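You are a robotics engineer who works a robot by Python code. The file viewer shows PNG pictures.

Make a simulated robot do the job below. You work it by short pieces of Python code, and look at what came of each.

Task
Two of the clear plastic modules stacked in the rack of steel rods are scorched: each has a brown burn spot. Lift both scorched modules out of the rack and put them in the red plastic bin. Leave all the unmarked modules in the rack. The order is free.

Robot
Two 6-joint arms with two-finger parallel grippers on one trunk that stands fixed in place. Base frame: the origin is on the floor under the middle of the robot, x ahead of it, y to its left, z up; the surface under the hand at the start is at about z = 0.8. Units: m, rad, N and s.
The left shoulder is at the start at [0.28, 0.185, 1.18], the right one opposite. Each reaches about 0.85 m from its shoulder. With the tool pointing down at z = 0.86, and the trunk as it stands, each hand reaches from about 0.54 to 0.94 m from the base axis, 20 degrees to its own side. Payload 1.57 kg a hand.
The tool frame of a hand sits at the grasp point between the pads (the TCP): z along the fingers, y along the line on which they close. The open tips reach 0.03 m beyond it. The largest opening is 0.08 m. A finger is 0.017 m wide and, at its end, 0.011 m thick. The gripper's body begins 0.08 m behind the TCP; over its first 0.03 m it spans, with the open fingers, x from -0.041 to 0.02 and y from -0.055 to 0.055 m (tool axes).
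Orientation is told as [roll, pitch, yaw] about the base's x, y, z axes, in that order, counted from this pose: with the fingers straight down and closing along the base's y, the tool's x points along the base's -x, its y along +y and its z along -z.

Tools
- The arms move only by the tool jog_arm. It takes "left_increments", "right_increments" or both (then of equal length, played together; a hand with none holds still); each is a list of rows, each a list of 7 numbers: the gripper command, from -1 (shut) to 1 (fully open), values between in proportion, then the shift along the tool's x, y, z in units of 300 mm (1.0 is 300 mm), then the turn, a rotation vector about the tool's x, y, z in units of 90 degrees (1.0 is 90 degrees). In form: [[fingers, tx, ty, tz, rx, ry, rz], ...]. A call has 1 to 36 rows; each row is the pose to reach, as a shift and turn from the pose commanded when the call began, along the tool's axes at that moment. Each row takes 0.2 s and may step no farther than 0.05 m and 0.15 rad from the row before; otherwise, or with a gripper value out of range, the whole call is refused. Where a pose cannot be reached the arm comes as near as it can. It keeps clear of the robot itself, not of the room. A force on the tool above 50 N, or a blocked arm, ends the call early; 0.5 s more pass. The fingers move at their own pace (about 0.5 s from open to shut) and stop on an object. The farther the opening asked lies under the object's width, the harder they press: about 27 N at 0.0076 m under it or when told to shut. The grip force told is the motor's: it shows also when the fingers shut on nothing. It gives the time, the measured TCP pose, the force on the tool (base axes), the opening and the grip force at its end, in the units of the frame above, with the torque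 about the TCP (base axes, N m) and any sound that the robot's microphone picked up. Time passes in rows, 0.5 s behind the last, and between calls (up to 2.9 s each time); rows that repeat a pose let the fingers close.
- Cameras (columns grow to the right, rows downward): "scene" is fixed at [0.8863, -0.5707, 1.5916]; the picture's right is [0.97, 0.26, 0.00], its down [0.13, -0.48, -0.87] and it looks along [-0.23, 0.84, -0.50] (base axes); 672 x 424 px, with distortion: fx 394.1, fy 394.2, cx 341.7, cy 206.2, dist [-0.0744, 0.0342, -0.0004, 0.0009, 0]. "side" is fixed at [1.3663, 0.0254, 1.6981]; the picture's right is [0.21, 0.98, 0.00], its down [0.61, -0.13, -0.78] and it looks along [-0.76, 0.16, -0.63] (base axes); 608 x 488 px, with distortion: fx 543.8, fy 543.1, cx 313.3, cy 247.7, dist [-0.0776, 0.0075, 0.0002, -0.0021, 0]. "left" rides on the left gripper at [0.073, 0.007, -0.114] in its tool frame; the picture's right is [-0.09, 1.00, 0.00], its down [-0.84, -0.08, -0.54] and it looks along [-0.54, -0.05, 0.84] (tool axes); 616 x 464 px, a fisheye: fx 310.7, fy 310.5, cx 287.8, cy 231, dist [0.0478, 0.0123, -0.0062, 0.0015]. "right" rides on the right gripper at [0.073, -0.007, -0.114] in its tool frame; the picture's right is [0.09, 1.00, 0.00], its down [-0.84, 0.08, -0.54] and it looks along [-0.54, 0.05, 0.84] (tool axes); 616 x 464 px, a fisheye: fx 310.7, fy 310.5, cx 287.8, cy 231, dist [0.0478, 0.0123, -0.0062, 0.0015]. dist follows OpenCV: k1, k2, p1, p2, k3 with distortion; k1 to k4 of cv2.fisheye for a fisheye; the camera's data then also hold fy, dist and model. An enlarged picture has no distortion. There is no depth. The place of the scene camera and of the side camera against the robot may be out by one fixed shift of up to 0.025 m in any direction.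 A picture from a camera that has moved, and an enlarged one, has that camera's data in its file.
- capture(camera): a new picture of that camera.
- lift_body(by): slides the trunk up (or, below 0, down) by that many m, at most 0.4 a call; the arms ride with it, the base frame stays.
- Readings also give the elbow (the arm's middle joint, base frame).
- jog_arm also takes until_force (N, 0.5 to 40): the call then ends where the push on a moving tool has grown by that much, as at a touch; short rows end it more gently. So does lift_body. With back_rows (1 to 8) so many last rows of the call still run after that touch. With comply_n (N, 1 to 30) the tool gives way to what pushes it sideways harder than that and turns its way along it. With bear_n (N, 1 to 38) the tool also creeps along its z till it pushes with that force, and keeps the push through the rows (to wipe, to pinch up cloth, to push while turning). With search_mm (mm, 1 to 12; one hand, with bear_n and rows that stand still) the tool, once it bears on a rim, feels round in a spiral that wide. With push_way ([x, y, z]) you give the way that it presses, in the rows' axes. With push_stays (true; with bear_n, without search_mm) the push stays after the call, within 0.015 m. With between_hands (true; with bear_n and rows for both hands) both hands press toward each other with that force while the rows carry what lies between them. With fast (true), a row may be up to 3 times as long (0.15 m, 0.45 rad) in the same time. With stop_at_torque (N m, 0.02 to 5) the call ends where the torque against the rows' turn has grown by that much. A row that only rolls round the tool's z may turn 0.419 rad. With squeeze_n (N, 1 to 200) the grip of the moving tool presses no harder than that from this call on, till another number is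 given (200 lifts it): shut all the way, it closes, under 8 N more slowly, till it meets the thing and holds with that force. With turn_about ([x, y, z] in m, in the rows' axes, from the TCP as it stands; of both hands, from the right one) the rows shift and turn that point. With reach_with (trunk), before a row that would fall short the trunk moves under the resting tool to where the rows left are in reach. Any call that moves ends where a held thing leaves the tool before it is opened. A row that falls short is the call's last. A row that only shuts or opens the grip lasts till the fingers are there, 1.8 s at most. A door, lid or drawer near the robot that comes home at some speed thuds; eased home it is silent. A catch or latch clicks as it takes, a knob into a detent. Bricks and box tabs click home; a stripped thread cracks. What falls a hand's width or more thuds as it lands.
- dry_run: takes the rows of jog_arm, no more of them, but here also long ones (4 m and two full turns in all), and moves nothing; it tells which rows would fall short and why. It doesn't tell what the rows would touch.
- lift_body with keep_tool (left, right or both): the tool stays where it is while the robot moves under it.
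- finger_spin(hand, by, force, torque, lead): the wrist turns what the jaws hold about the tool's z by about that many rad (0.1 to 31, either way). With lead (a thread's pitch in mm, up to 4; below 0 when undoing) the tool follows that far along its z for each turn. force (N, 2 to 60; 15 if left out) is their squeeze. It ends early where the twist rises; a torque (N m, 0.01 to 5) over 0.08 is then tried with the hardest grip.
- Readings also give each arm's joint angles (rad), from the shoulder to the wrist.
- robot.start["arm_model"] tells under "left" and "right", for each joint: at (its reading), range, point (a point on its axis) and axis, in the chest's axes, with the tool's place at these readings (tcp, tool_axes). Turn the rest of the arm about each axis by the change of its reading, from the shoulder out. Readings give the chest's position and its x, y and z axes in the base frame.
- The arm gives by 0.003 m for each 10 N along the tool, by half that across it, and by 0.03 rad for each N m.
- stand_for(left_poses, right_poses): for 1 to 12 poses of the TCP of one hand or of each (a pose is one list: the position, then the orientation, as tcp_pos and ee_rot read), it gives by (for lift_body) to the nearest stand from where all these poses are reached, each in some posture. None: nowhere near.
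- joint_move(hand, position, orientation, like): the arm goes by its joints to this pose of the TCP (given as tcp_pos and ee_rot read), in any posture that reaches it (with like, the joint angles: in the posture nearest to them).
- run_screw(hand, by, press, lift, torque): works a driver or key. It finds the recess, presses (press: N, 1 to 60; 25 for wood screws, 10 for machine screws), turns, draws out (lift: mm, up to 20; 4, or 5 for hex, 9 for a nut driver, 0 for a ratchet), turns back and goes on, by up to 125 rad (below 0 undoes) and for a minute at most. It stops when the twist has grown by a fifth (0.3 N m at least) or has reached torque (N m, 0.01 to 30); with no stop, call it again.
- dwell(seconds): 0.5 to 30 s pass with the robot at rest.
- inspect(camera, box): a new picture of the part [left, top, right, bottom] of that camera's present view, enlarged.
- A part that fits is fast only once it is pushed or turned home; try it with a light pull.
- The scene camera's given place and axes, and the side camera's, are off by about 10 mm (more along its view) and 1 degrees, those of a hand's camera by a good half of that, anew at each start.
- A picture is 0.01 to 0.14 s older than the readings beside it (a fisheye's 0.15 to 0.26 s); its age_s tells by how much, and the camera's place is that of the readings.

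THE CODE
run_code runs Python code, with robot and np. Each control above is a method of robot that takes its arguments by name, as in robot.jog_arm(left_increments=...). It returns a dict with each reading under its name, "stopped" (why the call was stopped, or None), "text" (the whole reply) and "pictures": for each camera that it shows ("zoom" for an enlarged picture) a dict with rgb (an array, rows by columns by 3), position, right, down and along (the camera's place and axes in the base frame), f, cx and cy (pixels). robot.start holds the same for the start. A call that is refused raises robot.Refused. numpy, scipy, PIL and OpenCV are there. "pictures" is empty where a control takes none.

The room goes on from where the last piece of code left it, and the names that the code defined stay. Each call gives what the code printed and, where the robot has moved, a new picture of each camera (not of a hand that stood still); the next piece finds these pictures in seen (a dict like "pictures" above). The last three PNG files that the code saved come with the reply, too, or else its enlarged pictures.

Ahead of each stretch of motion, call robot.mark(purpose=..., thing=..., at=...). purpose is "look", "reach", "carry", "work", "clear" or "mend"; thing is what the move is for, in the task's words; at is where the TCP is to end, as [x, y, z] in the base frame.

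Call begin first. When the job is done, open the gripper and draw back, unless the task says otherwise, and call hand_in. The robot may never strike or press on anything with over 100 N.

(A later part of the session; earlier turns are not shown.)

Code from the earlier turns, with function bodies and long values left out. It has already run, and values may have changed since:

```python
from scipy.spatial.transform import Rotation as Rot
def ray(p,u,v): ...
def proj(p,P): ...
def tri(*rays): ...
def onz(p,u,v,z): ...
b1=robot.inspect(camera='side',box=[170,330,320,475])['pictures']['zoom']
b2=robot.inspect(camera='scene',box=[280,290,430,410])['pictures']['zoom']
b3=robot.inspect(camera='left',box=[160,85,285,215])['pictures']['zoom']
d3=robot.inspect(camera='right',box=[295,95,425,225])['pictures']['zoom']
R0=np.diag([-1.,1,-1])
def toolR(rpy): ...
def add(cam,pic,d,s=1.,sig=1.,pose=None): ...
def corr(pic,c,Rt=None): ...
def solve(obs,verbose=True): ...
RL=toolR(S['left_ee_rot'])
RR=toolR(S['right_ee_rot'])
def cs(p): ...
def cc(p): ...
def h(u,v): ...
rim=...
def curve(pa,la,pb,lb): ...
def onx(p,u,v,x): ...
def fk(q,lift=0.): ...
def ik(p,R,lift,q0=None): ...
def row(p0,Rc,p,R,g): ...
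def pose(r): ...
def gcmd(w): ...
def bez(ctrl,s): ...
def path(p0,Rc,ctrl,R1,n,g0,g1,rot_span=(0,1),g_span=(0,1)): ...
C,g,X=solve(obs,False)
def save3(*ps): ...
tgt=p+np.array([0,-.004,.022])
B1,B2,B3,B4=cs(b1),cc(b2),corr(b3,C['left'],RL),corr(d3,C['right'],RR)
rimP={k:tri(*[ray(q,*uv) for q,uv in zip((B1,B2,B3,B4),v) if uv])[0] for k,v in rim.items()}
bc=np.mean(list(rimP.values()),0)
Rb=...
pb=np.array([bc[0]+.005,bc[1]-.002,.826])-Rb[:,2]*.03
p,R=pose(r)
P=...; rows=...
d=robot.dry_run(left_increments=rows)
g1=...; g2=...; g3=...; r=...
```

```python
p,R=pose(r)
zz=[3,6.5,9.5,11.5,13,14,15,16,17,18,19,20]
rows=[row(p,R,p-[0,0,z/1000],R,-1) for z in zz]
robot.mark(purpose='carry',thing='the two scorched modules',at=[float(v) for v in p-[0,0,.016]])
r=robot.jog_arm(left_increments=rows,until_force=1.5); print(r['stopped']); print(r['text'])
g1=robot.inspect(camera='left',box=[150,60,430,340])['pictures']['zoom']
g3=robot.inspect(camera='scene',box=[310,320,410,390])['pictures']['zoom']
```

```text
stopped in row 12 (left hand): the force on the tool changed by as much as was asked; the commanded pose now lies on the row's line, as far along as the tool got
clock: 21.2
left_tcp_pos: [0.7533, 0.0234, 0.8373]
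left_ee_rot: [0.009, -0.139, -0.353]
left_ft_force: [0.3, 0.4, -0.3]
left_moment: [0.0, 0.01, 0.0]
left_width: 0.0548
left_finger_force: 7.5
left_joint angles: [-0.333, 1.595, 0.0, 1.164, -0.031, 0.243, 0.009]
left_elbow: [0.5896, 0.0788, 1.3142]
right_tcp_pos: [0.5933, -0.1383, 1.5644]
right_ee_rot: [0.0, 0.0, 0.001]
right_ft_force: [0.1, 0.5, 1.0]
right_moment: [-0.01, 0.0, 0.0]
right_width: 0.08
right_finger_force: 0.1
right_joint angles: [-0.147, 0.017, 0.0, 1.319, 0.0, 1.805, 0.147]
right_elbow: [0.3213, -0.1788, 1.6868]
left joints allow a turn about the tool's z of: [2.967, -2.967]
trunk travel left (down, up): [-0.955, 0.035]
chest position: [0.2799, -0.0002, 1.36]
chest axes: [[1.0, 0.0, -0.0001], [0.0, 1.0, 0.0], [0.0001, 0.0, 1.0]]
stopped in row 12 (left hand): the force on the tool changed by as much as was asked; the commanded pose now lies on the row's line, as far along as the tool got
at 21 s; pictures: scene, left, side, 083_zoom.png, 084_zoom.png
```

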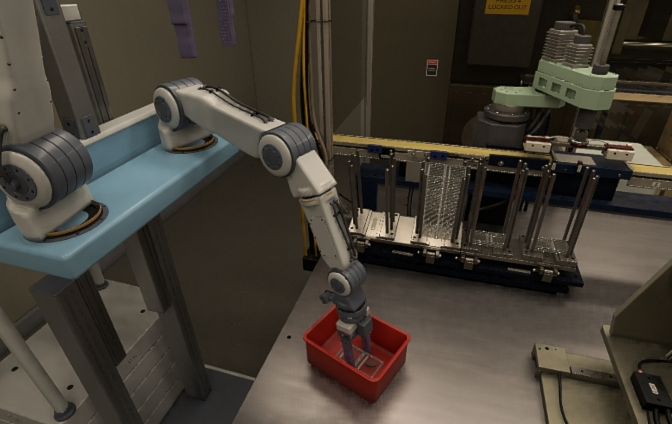

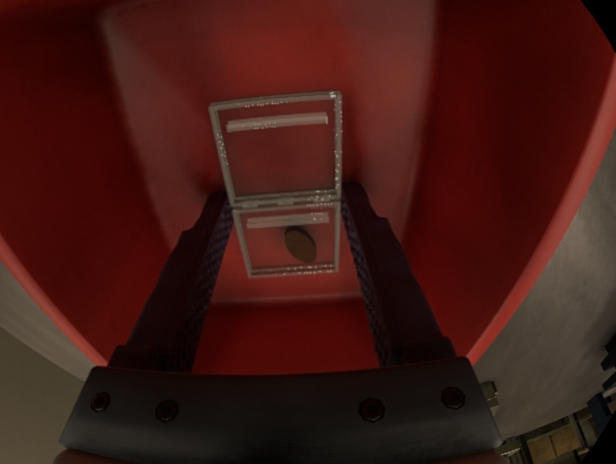

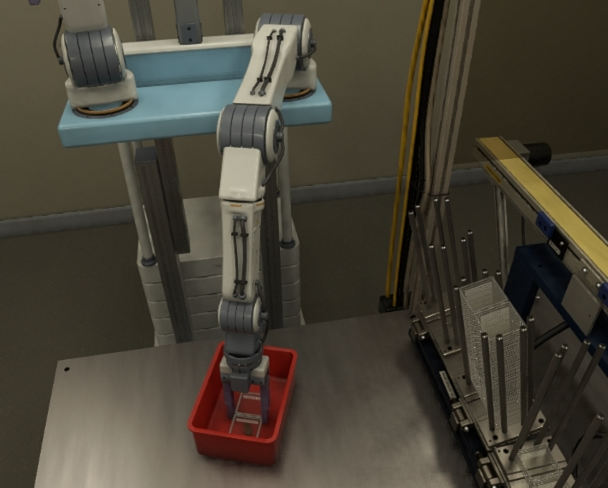

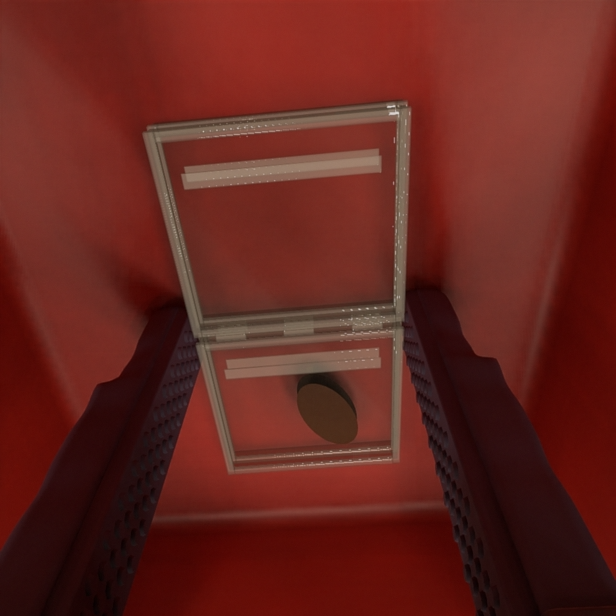

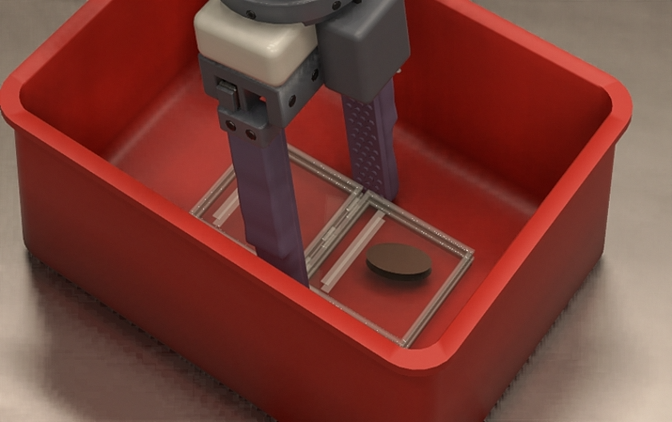

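```python
p,R=pose(r); tgt=p+np.array([-.03,.011,.19])
robot.mark(purpose='clear',thing='the two scorched modules in the red bin',at=[float(v) for v in tgt])
rows,P=path(p,R,[p+[0,0,.12],tgt],R,9,gcmd(.072),1,g_span=(.4,1))
rows=[[gcmd(.072),0,0,0,0,0,0]]+rows
r=robot.jog_arm(left_increments=rows); print(r['text'])
g1=robot.inspect(camera='scene',box=[300,300,420,400])['pictures']['zoom']
g2=robot.inspect(camera='side',box=[430,255,560,440])['pictures']['zoom']
g3=robot.inspect(camera='scene',box=[335,140,605,290])['pictures']['zoom']
save3(g1,g2,g3)
```

```text
clock: 24.0
left_tcp_pos: [0.7237, 0.0332, 1.0261]
left_ee_rot: [0.004, -0.139, -0.354]
left_ft_force: [0.5, 0.3, -0.5]
left_moment: [0.02, 0.01, 0.01]
left_width: 0.0787
left_finger_force: 0.1
left_joint angles: [-0.33, 1.002, 0.0, 1.758, -0.009, 0.243, -0.016]
left_elbow: [0.5596, 0.0891, 1.5054]
right_tcp_pos: [0.5934, -0.1383, 1.5644]
right_ee_rot: [0.0, 0.0, 0.001]
right_ft_force: [0.1, 0.5, -0.7]
right_moment: [-0.02, -0.02, 0.0]
right_width: 0.08
right_finger_force: 0.0
right_joint angles: [-0.147, 0.017, 0.0, 1.319, 0.0, 1.805, 0.147]
right_elbow: [0.3213, -0.1788, 1.6868]
left joints allow a turn about the tool's z of: [2.967, -2.967]
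trunk travel left (down, up): [-0.955, 0.035]
chest position: [0.2799, -0.0002, 1.3601]
chest axes: [[1.0, 0.0, -0.0001], [0.0, 1.0, 0.0], [0.0001, 0.0, 1.0]]
at 24 s; pictures: scene, left, side, a.png, b.png, c.png
```

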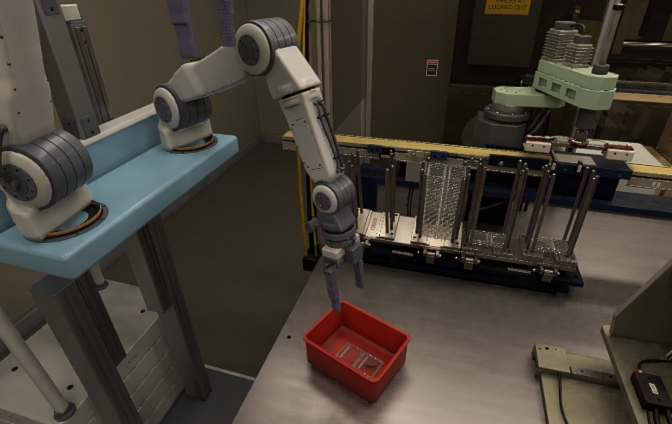

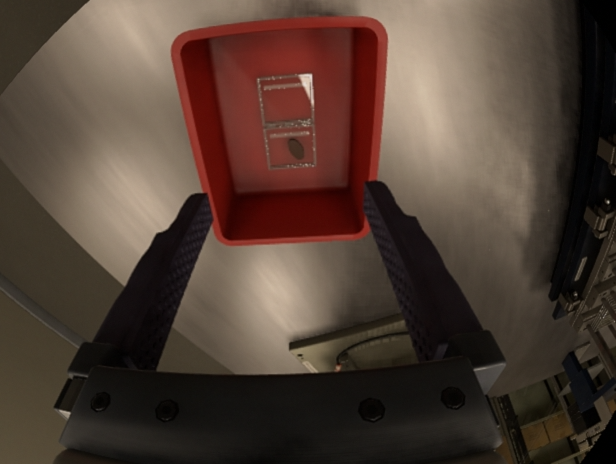

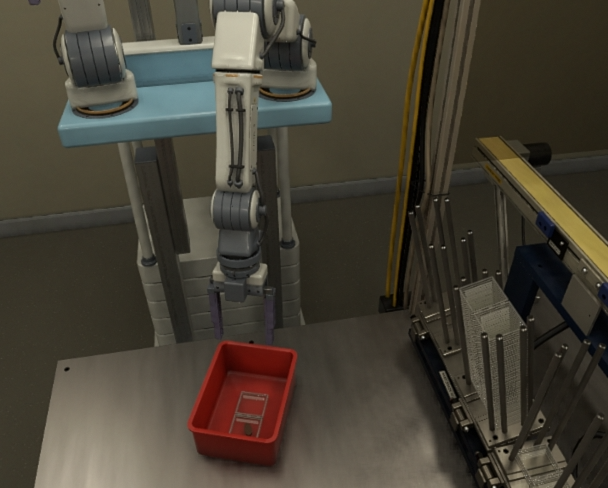

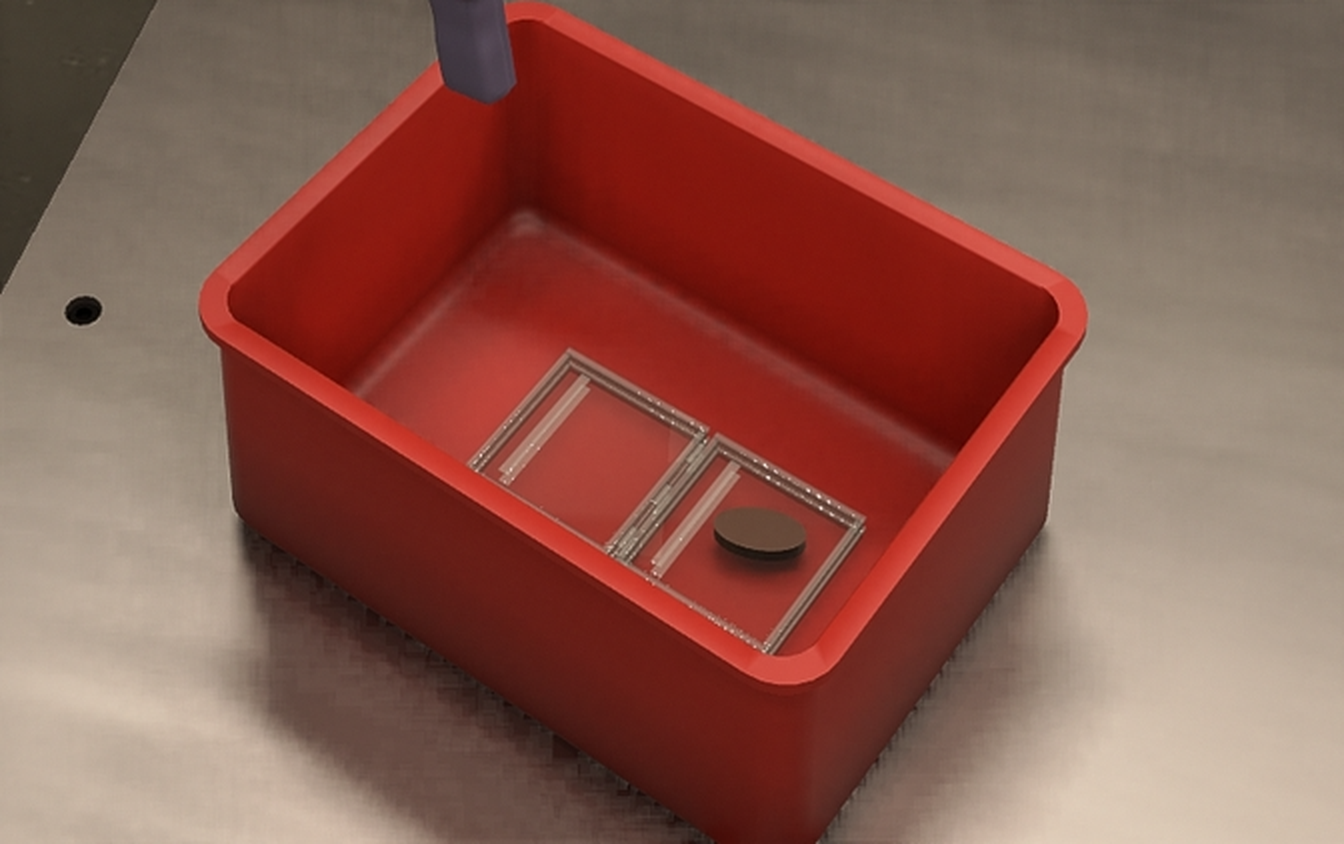

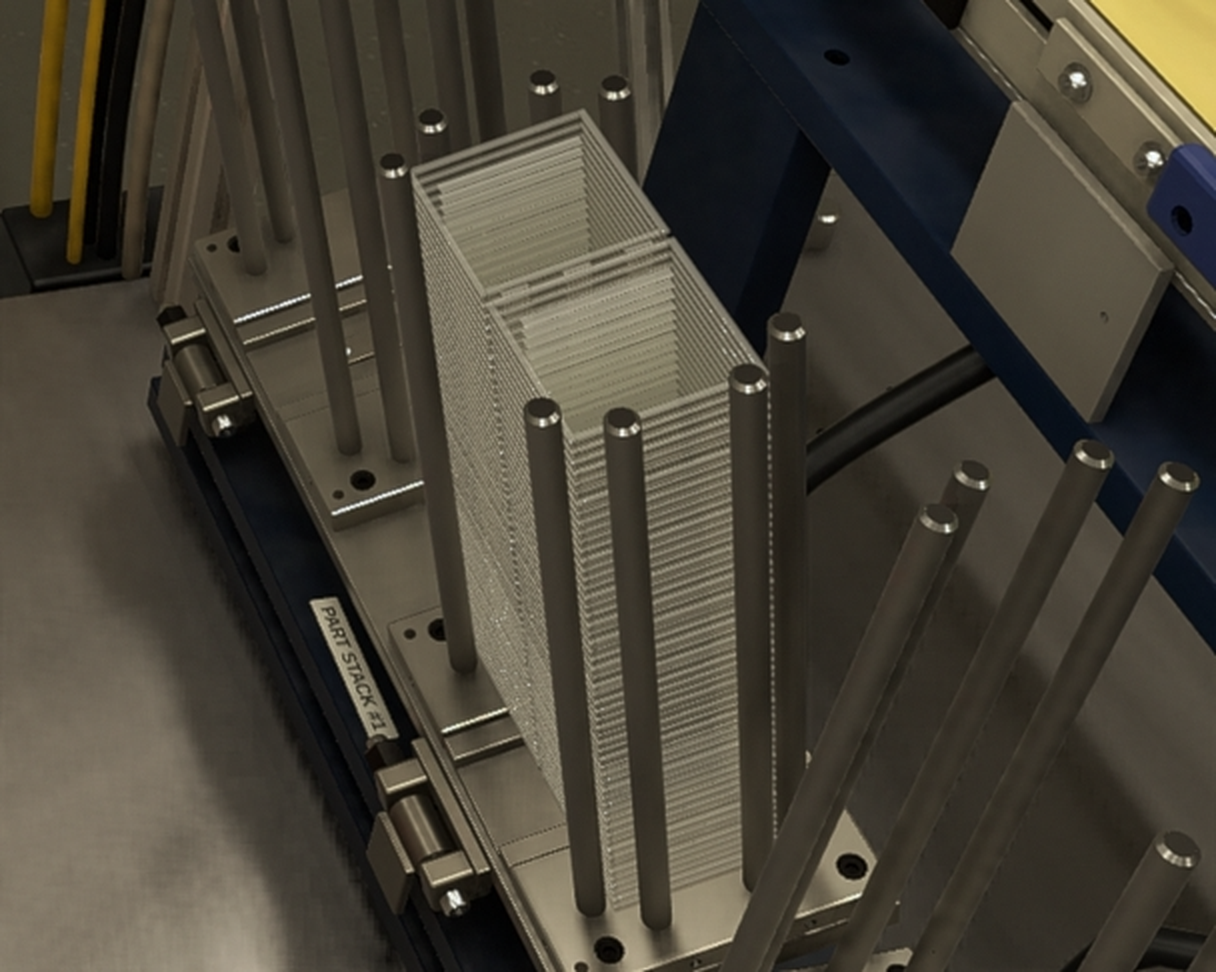

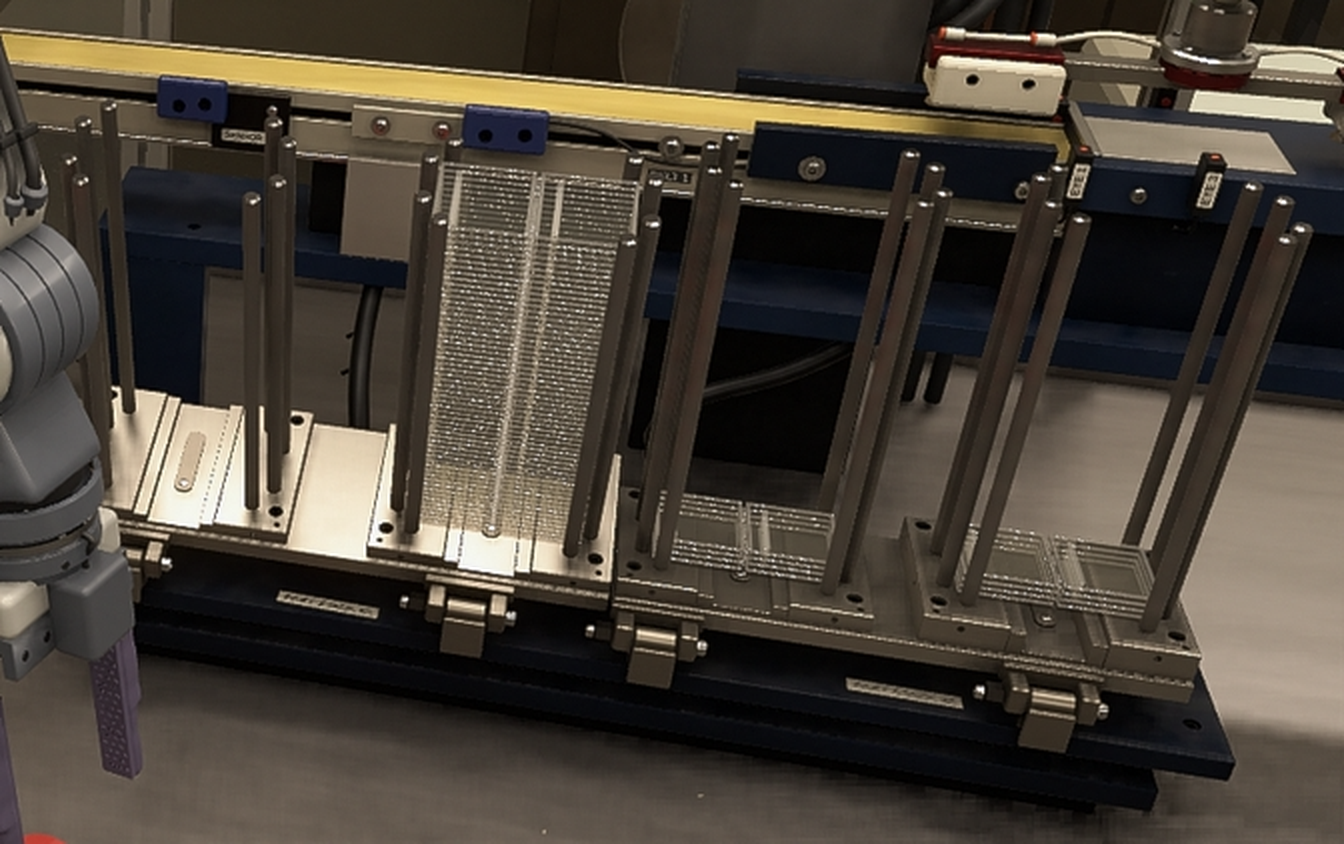

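Request:
hand_in()

```text
Handed in.
```

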